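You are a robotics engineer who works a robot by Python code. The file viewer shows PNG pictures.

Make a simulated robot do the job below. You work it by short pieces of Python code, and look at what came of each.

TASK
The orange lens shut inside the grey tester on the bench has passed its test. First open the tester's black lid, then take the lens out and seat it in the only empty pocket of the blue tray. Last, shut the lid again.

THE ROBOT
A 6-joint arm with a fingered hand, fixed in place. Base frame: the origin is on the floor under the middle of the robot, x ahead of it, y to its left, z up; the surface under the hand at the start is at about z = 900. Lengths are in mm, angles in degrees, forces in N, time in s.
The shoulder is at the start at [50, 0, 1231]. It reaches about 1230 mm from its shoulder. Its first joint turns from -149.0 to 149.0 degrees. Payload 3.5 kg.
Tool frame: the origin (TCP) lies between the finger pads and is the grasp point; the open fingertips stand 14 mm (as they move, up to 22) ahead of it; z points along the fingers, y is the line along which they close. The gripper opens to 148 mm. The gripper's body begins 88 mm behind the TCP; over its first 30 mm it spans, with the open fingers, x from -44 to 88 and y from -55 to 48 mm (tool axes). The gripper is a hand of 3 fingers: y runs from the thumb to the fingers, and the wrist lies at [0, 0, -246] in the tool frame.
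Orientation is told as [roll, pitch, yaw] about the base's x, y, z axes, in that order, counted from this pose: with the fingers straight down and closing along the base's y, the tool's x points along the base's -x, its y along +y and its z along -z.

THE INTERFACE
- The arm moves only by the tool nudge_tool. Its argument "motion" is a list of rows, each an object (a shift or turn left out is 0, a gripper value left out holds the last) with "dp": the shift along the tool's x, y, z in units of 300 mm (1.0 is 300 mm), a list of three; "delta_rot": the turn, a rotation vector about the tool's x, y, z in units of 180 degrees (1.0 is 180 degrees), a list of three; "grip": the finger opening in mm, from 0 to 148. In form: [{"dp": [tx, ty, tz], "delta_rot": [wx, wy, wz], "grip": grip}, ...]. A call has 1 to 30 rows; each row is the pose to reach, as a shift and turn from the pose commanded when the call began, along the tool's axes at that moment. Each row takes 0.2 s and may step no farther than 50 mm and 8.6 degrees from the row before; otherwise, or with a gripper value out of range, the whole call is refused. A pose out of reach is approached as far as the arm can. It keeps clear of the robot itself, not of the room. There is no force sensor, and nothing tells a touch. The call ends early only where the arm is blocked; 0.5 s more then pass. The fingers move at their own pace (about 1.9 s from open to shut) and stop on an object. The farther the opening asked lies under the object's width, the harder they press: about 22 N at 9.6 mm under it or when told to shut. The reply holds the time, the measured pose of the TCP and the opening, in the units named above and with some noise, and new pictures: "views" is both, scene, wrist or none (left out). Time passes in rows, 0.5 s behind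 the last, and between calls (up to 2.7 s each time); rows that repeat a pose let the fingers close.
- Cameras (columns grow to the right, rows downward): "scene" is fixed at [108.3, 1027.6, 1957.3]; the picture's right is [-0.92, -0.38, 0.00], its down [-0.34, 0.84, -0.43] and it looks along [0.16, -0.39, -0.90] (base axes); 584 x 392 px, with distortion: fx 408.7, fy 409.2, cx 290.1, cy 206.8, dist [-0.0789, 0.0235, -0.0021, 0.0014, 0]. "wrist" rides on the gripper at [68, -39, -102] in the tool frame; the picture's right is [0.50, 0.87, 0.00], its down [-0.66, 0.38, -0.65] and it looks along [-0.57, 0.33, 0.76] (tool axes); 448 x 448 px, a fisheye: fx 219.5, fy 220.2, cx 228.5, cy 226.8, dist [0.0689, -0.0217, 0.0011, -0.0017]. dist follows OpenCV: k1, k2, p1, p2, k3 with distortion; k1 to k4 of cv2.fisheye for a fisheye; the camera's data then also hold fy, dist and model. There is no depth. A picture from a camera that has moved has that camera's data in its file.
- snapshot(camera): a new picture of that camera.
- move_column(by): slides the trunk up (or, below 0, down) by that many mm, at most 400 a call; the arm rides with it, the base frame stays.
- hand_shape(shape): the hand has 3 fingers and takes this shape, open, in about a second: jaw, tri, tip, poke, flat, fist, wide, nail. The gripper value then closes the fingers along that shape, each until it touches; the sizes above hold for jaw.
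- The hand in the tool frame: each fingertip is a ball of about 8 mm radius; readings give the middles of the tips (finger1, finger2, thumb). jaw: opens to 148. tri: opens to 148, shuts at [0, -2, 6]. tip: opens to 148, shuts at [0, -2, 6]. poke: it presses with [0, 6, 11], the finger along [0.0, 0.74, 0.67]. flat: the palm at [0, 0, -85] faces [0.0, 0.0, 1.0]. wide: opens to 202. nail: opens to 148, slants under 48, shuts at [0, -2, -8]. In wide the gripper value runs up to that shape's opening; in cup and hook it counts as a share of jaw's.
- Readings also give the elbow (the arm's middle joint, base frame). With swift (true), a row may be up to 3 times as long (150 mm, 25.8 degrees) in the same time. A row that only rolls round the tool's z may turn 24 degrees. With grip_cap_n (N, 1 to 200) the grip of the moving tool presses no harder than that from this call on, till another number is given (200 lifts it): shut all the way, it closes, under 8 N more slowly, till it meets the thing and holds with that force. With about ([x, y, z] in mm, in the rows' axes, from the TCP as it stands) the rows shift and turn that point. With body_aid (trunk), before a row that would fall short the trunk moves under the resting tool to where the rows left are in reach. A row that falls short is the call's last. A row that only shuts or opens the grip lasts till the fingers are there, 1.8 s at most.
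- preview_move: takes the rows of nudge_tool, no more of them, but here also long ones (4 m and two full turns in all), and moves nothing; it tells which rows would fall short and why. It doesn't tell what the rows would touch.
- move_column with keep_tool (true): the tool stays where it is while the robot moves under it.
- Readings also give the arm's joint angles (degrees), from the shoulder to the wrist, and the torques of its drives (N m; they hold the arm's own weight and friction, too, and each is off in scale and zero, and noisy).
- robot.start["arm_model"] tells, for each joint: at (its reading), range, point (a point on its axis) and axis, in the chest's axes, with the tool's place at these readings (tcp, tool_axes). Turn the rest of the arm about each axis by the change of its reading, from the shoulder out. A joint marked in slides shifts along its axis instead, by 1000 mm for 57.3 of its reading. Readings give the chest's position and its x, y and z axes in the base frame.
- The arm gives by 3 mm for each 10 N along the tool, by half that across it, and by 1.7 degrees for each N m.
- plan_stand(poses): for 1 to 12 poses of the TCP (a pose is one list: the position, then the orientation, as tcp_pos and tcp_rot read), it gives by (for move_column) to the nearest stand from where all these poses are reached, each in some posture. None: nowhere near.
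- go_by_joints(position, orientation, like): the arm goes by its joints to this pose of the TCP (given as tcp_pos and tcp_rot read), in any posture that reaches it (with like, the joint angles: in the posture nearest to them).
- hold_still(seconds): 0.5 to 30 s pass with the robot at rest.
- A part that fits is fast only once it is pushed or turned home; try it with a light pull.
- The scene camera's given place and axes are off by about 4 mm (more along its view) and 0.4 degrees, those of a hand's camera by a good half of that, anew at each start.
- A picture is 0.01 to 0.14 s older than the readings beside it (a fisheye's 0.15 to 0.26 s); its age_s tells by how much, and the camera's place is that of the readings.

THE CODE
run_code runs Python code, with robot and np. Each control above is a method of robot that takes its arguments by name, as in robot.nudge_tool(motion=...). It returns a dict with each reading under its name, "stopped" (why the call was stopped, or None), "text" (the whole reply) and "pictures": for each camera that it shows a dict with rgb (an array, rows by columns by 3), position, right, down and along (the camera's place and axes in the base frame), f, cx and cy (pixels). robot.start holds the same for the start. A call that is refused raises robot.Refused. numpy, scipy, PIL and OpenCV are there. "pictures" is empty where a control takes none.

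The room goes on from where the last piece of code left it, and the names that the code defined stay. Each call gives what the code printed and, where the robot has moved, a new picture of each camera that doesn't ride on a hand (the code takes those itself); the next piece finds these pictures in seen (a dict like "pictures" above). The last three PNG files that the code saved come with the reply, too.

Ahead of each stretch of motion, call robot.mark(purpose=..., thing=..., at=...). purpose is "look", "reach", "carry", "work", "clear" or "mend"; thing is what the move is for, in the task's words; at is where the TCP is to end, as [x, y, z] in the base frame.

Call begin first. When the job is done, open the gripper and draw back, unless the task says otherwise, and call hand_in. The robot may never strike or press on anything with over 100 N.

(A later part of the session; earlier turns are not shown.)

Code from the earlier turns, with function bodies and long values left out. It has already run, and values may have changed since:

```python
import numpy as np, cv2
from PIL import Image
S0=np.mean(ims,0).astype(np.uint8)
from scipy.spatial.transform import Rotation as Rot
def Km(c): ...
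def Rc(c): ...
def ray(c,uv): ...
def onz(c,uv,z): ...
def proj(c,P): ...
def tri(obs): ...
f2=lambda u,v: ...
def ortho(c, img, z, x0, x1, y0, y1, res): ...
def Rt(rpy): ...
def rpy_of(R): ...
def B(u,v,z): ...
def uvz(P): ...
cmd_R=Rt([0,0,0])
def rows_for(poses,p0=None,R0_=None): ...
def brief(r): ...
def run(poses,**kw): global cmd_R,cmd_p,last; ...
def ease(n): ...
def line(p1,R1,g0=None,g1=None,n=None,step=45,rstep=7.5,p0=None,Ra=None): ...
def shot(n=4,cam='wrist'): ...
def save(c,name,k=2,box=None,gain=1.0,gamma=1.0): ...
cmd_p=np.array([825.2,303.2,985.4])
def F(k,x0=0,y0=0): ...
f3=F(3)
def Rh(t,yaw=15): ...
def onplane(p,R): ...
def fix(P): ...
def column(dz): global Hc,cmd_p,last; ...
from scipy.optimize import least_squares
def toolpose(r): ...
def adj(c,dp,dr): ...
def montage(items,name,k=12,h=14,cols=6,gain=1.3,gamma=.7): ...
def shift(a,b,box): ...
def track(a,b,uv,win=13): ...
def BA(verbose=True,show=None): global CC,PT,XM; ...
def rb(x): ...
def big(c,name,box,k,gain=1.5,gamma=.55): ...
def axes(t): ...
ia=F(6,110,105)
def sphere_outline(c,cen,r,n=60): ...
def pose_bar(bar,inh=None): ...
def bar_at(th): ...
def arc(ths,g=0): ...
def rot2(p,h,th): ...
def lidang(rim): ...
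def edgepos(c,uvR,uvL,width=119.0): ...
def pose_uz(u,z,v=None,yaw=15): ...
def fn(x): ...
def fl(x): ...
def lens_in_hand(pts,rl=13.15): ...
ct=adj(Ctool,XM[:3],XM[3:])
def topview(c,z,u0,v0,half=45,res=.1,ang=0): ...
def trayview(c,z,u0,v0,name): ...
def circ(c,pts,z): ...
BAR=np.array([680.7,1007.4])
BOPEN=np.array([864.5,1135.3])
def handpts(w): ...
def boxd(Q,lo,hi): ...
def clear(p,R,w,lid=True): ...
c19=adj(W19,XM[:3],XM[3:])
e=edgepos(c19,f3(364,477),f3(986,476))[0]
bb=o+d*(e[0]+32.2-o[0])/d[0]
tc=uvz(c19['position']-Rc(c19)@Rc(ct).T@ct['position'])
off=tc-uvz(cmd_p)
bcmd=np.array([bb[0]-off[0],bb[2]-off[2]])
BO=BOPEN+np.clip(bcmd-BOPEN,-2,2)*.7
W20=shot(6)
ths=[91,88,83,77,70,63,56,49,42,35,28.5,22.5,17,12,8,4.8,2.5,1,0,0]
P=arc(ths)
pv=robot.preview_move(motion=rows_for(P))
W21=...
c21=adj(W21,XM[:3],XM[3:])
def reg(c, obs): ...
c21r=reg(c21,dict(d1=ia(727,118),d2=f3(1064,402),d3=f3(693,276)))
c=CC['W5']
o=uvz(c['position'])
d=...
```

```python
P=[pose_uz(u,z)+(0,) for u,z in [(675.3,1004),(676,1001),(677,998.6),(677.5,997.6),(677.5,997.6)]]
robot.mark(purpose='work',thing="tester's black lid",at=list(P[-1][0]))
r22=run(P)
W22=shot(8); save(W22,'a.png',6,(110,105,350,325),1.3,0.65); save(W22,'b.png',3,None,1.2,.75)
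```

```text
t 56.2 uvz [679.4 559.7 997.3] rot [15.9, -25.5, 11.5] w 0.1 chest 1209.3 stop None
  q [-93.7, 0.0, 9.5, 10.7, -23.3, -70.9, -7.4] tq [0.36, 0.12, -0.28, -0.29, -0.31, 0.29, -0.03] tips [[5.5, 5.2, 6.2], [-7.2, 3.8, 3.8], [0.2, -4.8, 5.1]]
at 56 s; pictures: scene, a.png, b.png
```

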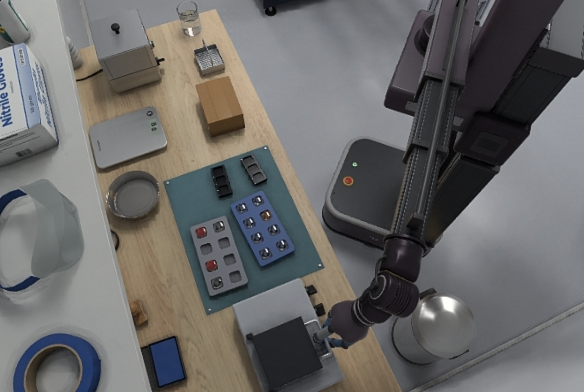

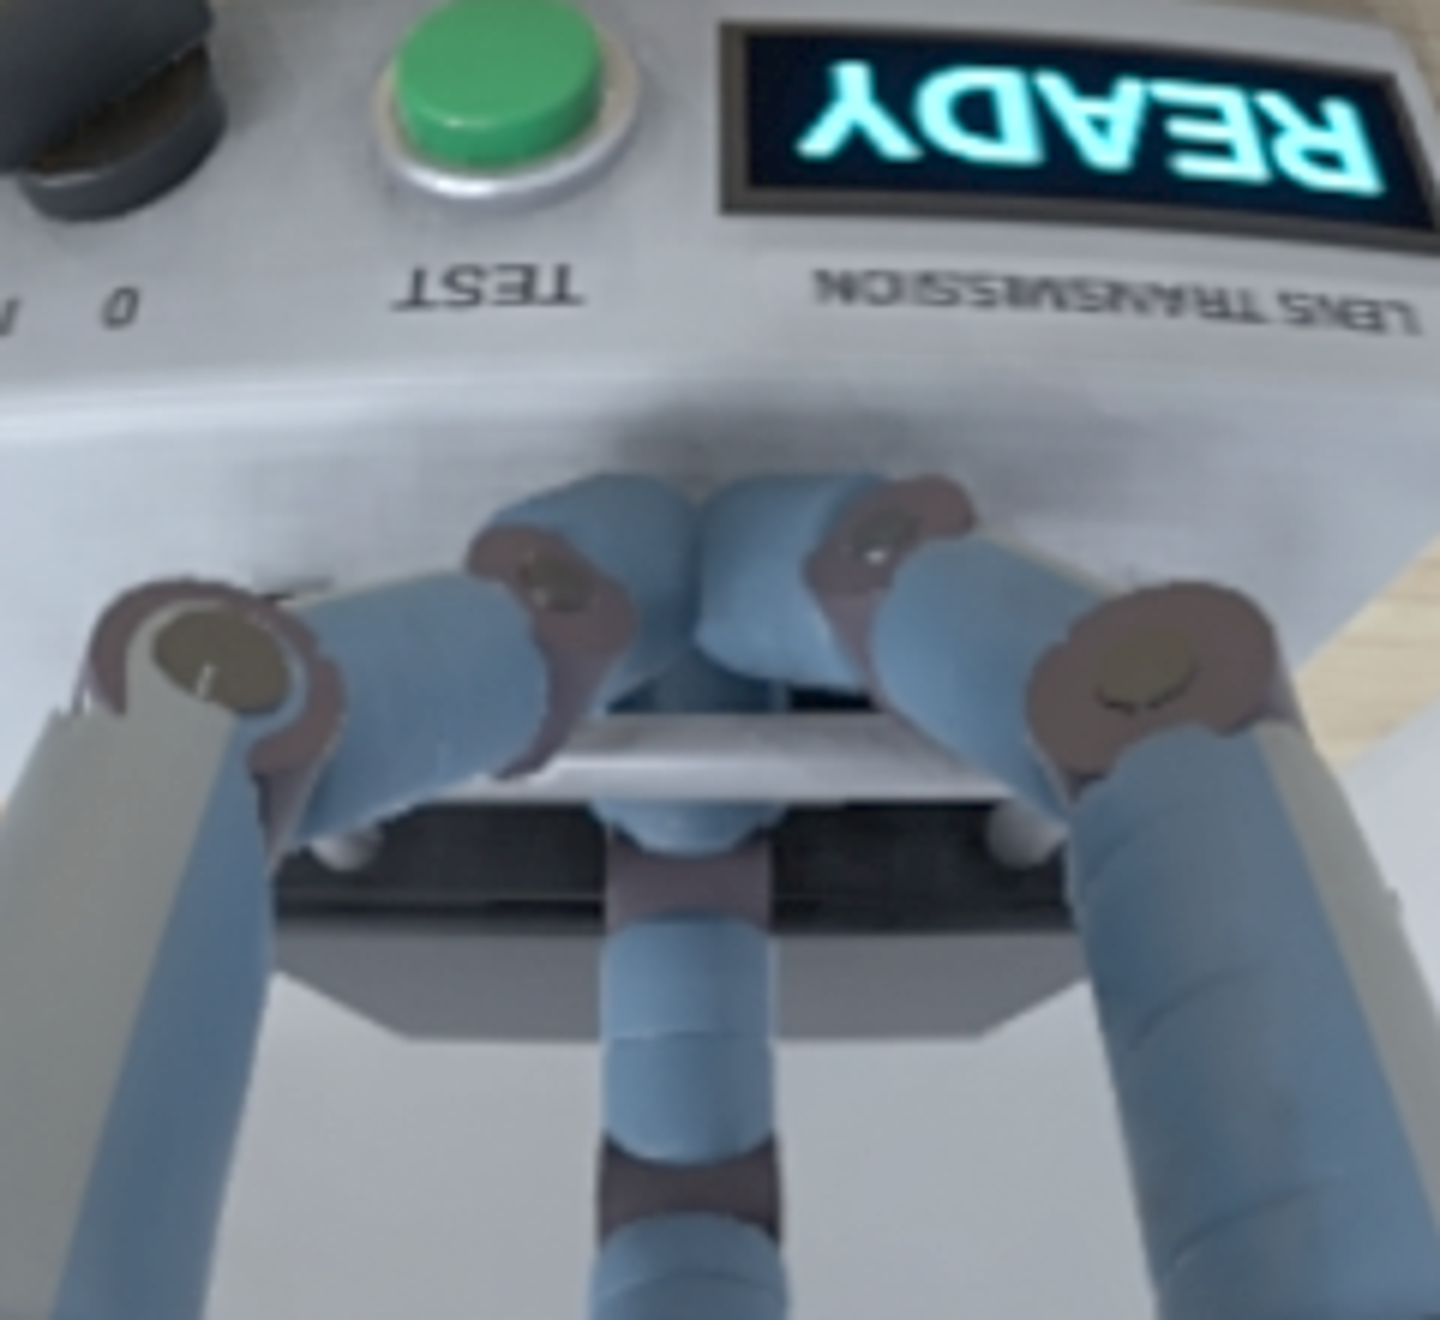

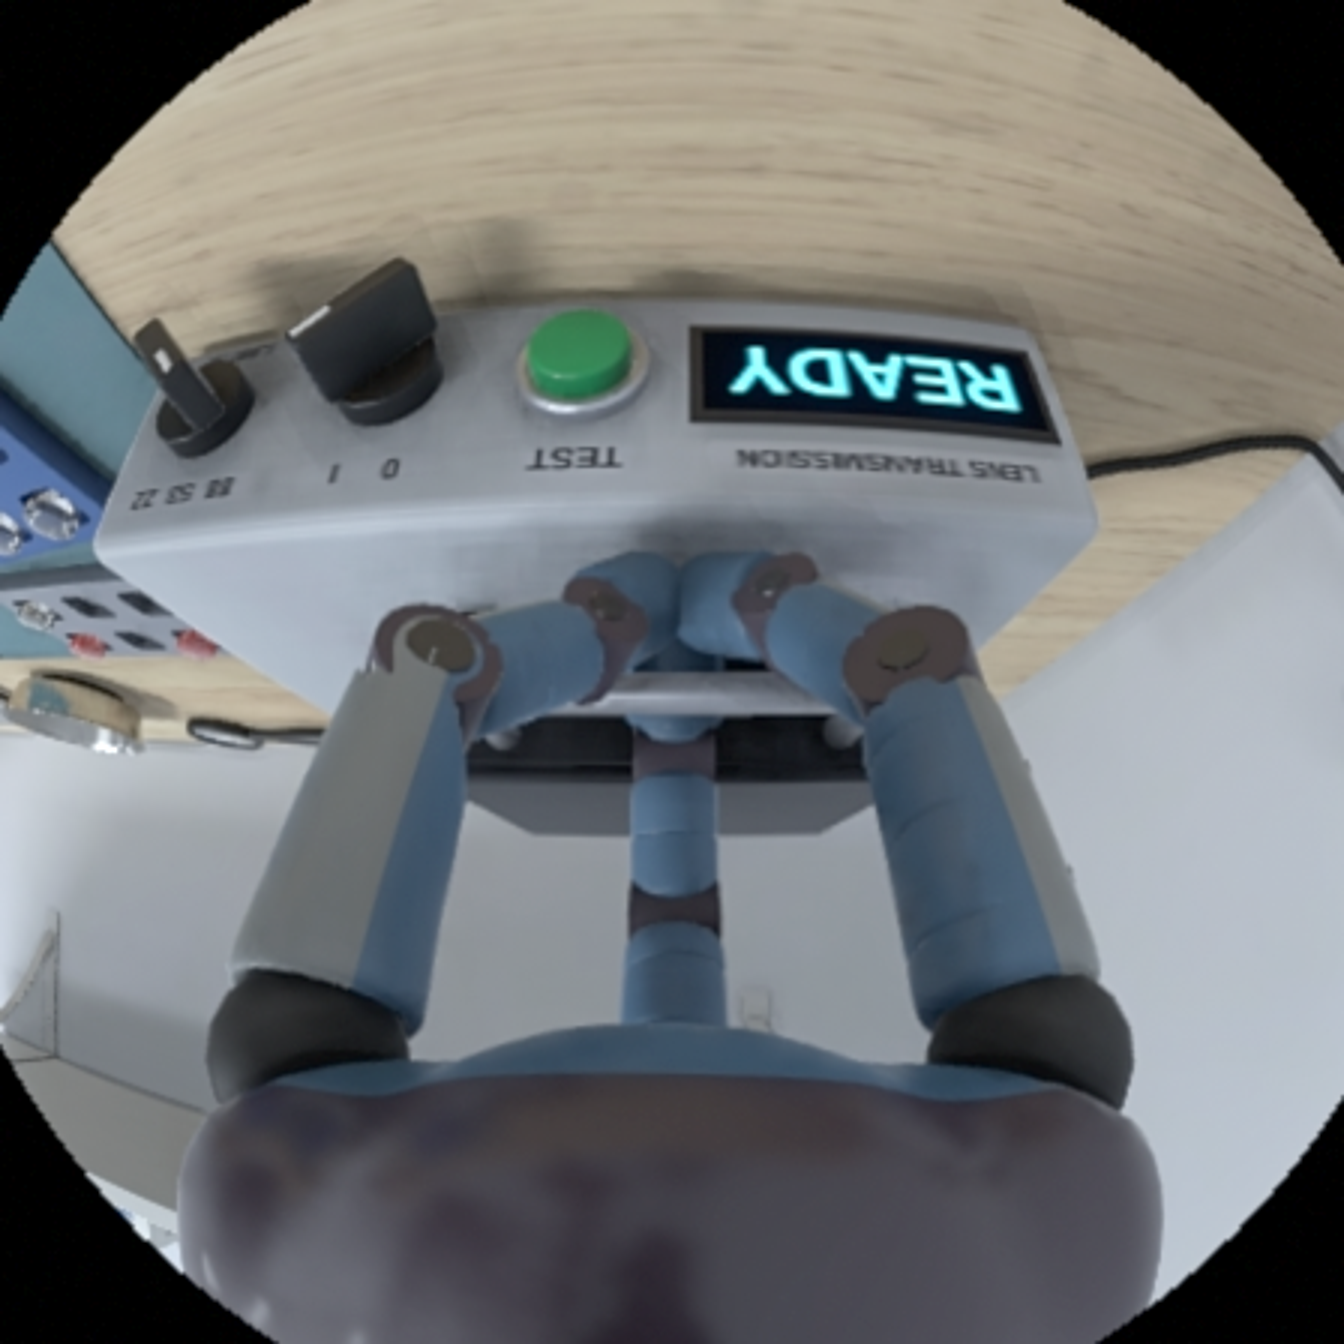

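```python
c22=adj(W22,XM[:3],XM[3:])
c22r=reg(c22,dict(d1=ia(719,214),d2=f3(1062,445),d3=ia(719,21)))
for c in (c22,c22r):
    o=uvz(c['position'])
    for nm,uv,u in (('topfront',ia(400,932),712),('bar',ia(690,757),680.3),('backtop',ia(500,1039),829)):
        d=uvz(ray(c,uv));print(nm,o+d*(u-o[0])/d[0])
print('tcp(cam)',uvz(c22r['position']-Rc(c22r)@Rc(ct).T@ct['position']),uvz(cmd_p))
```

```text
reg [1.17, -0.01, 0.36, -0.01, -0.04, 0.1] 0.40715373362897367
topfront [ 712.   525.1 1019.5]
bar [ 680.3  559.8 1008.4]
backtop [ 829.   519.5 1018.9]
topfront [ 712.   526.2 1019.4]
bar [ 680.3  560.9 1008.4]
backtop [ 829.   520.5 1018.8]
tcp(cam) [679.1 560.2 996.3] [677.5 560.3 997.6]
at 56 s; pictures: none, as the robot has not moved
```

```python
BC=np.array([679.2,1008.8])
P=[]
for l,z,g in [(6.3,-9.3,8),(5.5,-8.3,14),(5.6,-4.8,19),(5.9,-0.5,24),(6.2,4.5,28),(6.3,11,32),(6.3,22,37),(5,36,46),(3,48,56),(2,53,60),(2,53,60),(2,53,60)]:
    p,R,t=pose_bar(BC,np.array([l,z]));P.append((p,R,g));print(uvz(p),round(t,1))
robot.mark(purpose='clear',thing="tester's black lid",at=list(P[-1][0]))
r23=run(P)
W23=shot(10); save(W23,'a.png',7,(130,90,330,270),1.4,0.6); save(W23,'b.png',3,None,1.2,.75)
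```

```text
[678.3 560.3 997.6] 29.7
[678.6 560.3 998.9] 30.3
[ 676.9  560.3 1001.8] 31.6
[ 674.5  560.3 1005.2] 33.1
[ 671.5  560.3 1009. ] 34.7
[ 667.6  560.3 1013.9] 36.6
[ 660.3  560.3 1021.7] 39.6
[ 650.9  560.3 1031.7] 43.1
[ 642.6  560.3 1040. ] 45.9
[ 639.1  560.3 1043.5] 47.0
[ 639.1  560.3 1043.5] 47.0
[ 639.1  560.3 1043.5] 47.0
t 59.5 uvz [ 642.3  559.5 1041.9] rot [28.3, -39.3, 4.7] w 59.3 chest 1209.3 stop None
  q [-99.3, 0.0, 7.8, 9.0, -41.0, -64.7, 4.0] tq [0.41, 0.12, -0.27, -0.2, -0.52, 0.25, -0.05] tips [[32.6, 18.8, 6.2], [-32.9, 18.3, 5.4], [0.1, -37.9, 6.7]]
at 59 s; pictures: scene, a.png, b.png
```

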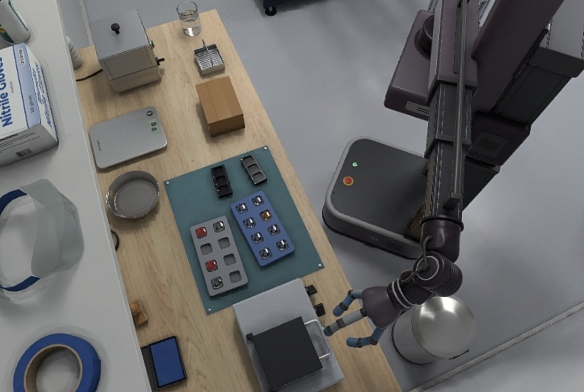

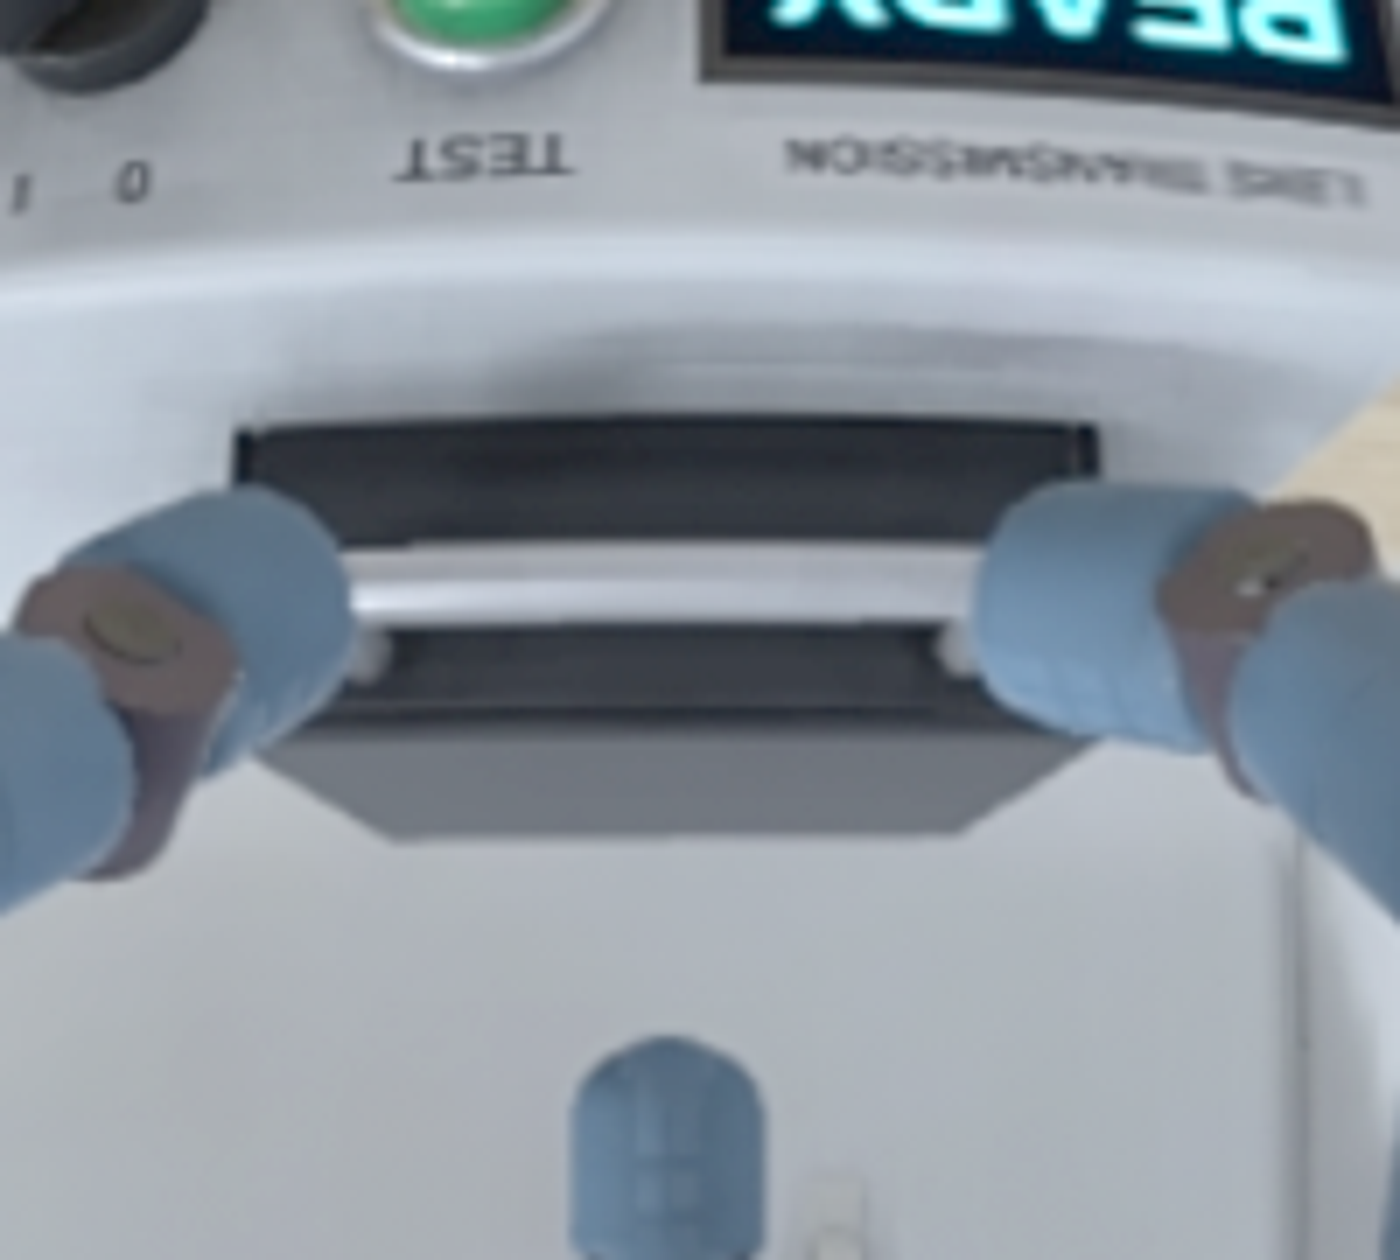

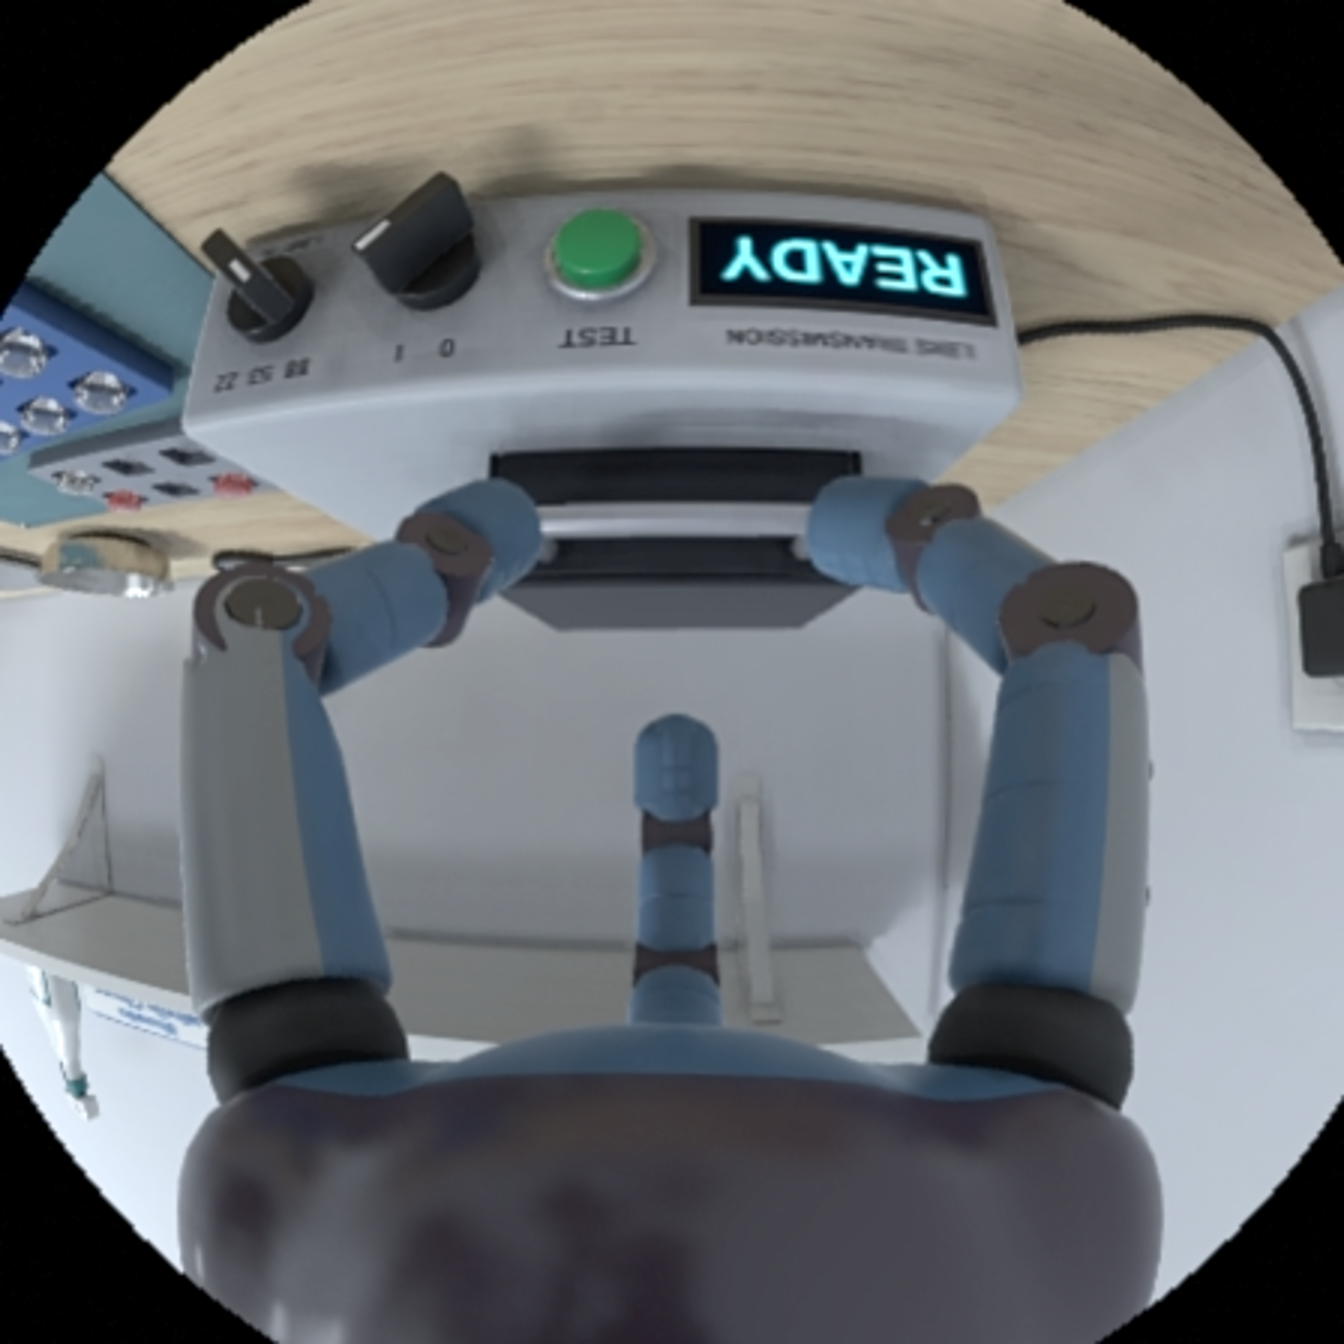

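```python
ra=F(7,130,90)
c23=adj(W23,XM[:3],XM[3:])
c23r=reg(c23,dict(d1=ra(698,84),d2=f3(998,326),d3=f3(688,217)))
for c in (c23,c23r):
    o=uvz(c['position'])
    print('rim edge',edgepos(c,ra(233,428),ra(1099,424))[0])
    for nm,uv,u in (('rim',ra(665,414),712),('topfront',ra(665,732),712),('bar',ra(665,580),680.5),('backtop',ra(665,836),829)):
        d=uvz(ray(c,uv));print(nm,o+d*(u-o[0])/d[0])
S23=shot(10,'scene')
g=lambda a:cv2.cvtColor(a,cv2.COLOR_RGB2GRAY).astype(float)
a=g(S0);b=g(S23['rgb']);b*=np.median(a[150:390,0:300])/np.median(b[150:390,0:300])
Image.fromarray(np.clip(np.abs(a-b)*4,0,255).astype(np.uint8)).resize((1460,980),Image.BICUBIC).save('d.png')
Image.fromarray(np.hstack([S0[270:392,225:350],S23['rgb'][270:392,225:350]])).resize((1500,732),Image.BICUBIC).save('e.png')
```

```text
reg [-0.08, -0.29, 1.29, -0.02, -0.25, 0.25] 0.5047882428927721
rim edge [708.7 976.6 560.3]
rim [712.  560.2 975.1]
topfront [ 712.   560.2 1019.6]
bar [ 680.5  560.5 1008.2]
backtop [ 829.   559.  1019.1]
rim edge [710.  976.3 559.6]
rim [712.  559.6 975.4]
topfront [ 712.   559.4 1019.6]
bar [ 680.5  559.9 1008.3]
backtop [ 829.   557.7 1019.1]
at 59 s; pictures: d.png, e.png
```

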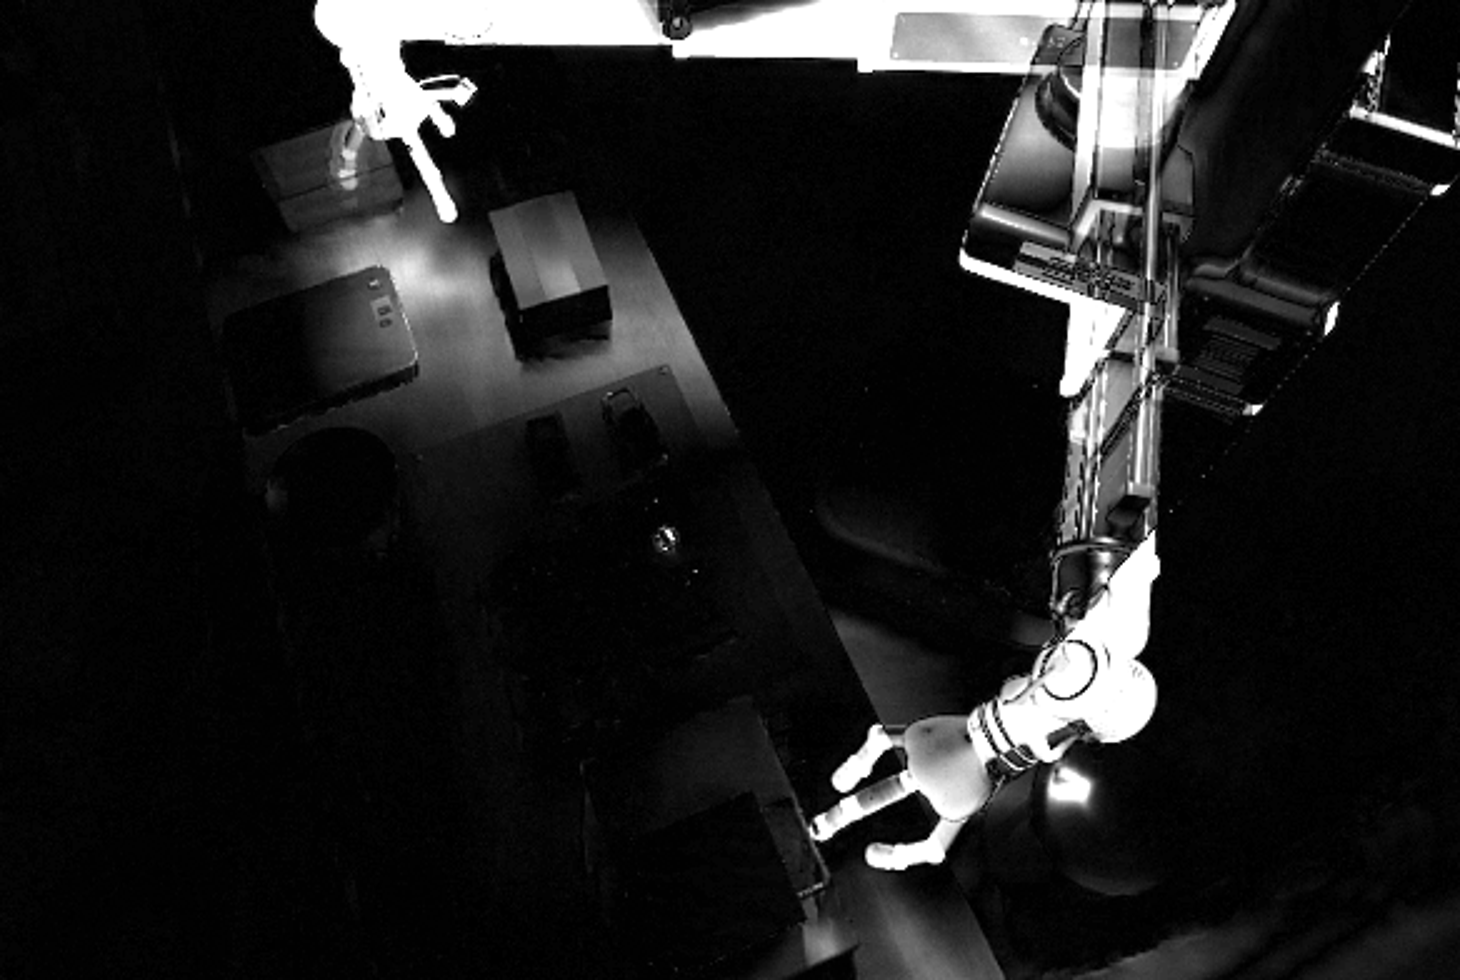

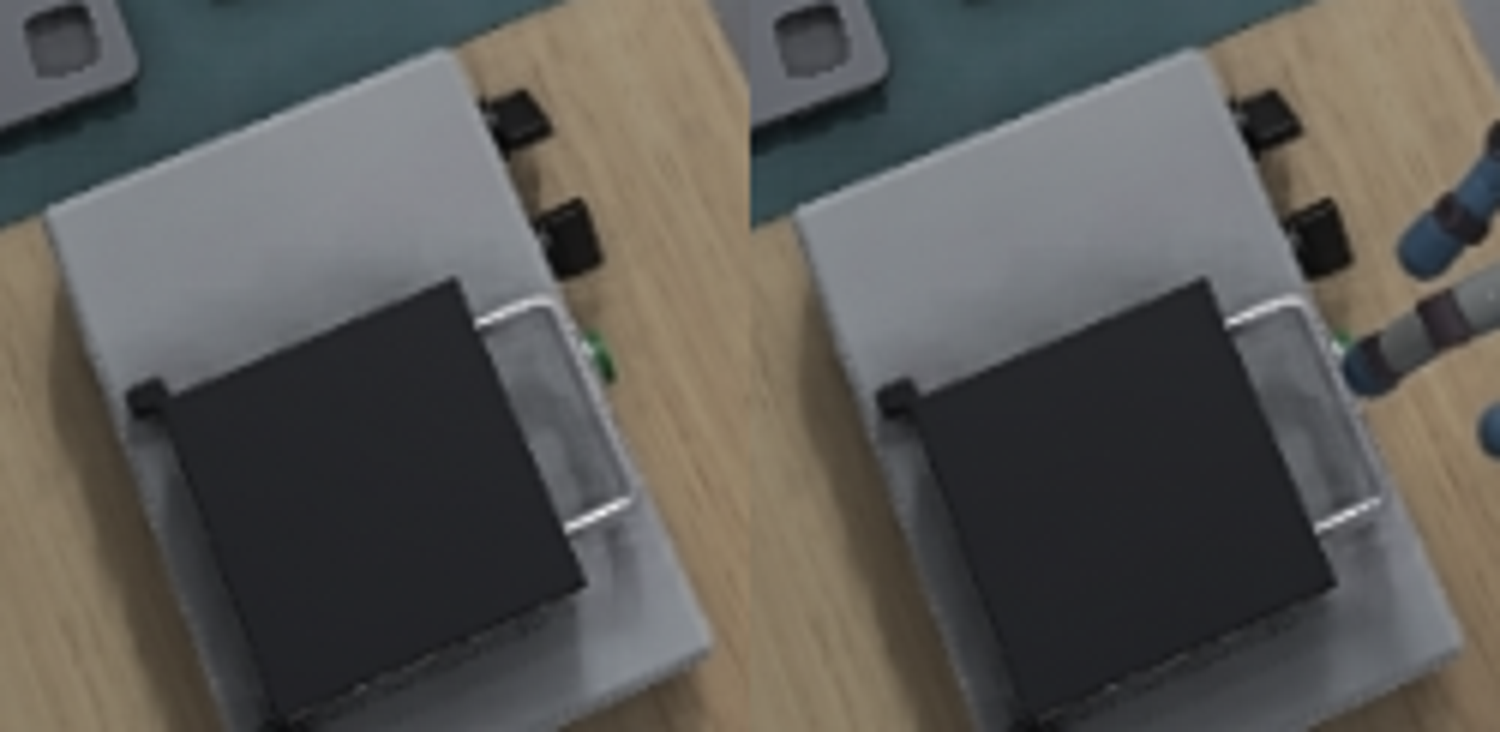

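```python
u0=uvz(cmd_p)
P=[pose_uz(u0[0]+(580-u0[0])*s,u0[2]+(1100-u0[2])*s)+(60+88*s,) for s in ease(6)]
P+=[P[-1]]*2
robot.mark(purpose='clear',thing="tester's black lid",at=list(P[-1][0]))
r24=run(P)
W24=shot(4); save(W24,'a.png',2,None,1.2,.75)
S24=shot(6,'scene'); save(S24,'b.png',5,(170,150,400,392),1.3,.8)
```

```text
t 61.6 uvz [ 582.1  559.3 1098.3] rot [44.6, -50.7, -6.8] w 147.1 chest 1209.1 stop None
  q [-106.2, 0.0, 6.3, 7.4, -60.0, -64.5, 15.9] tq [0.34, 0.13, 0.14, 0.09, -0.83, 0.24, -0.03] tips [[71.2, 41.4, 5.5], [-71.8, 40.4, 6.1], [-0.1, -82.7, 6.1]]
at 62 s; pictures: scene, a.png, b.png
```

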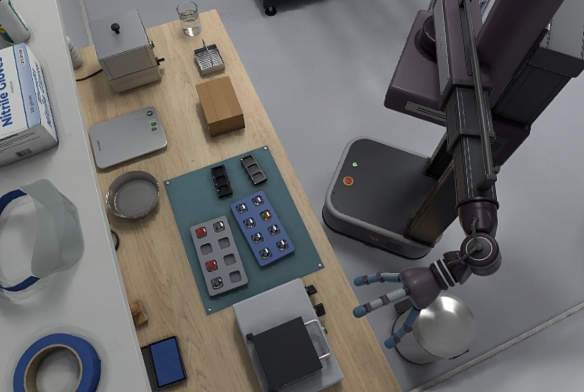

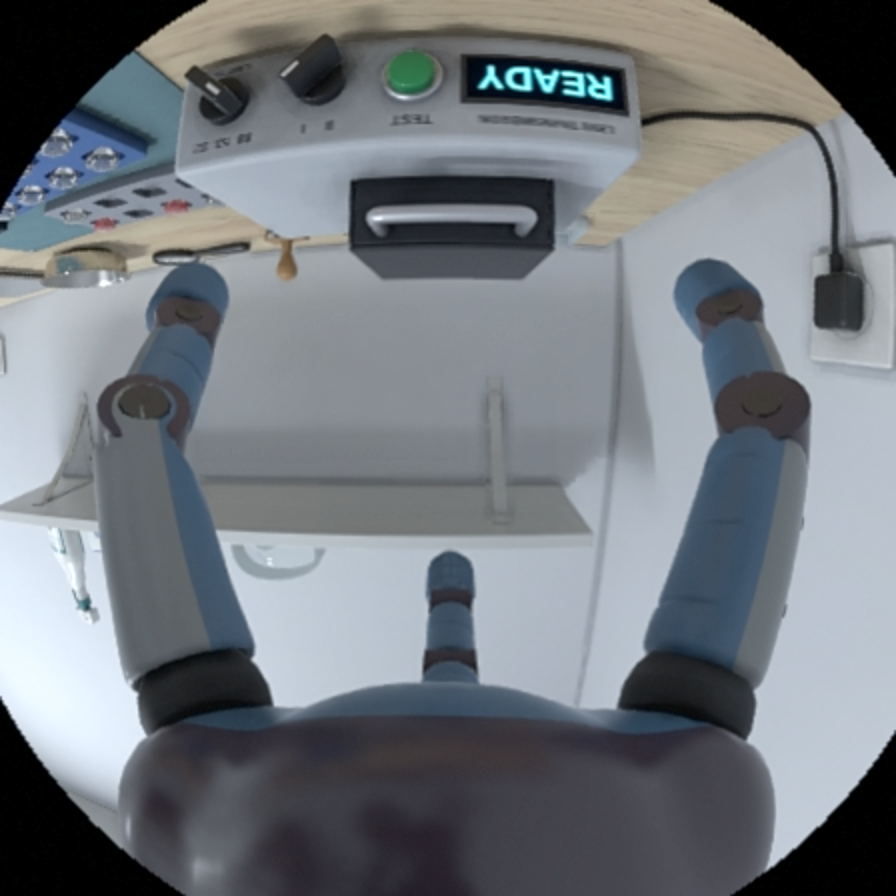

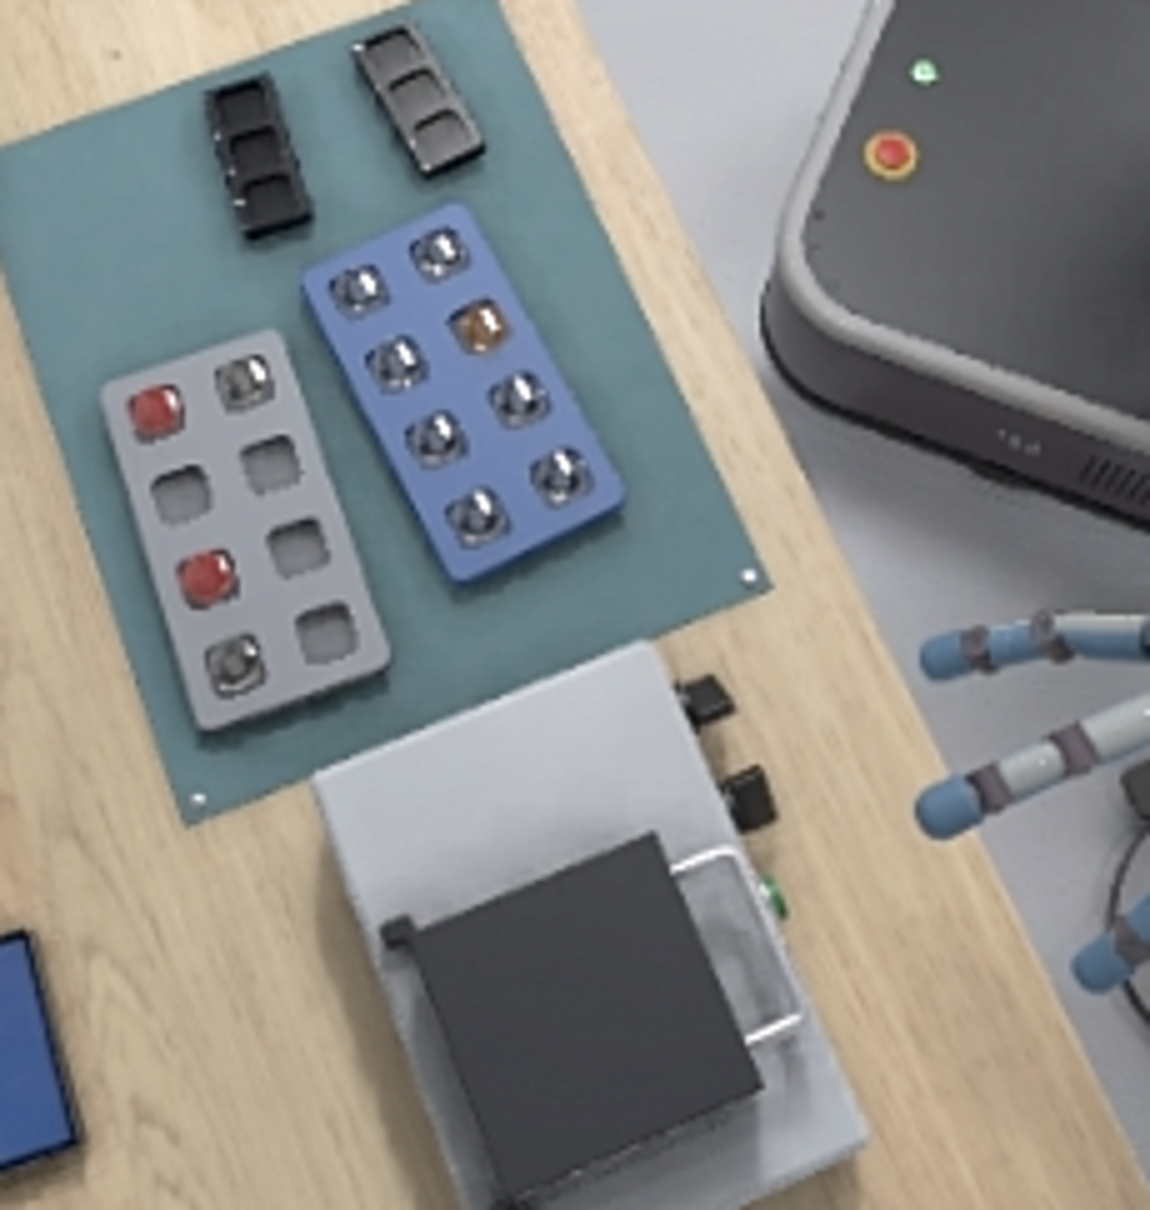

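Request:
hand_in()

```text
Handed in.
```

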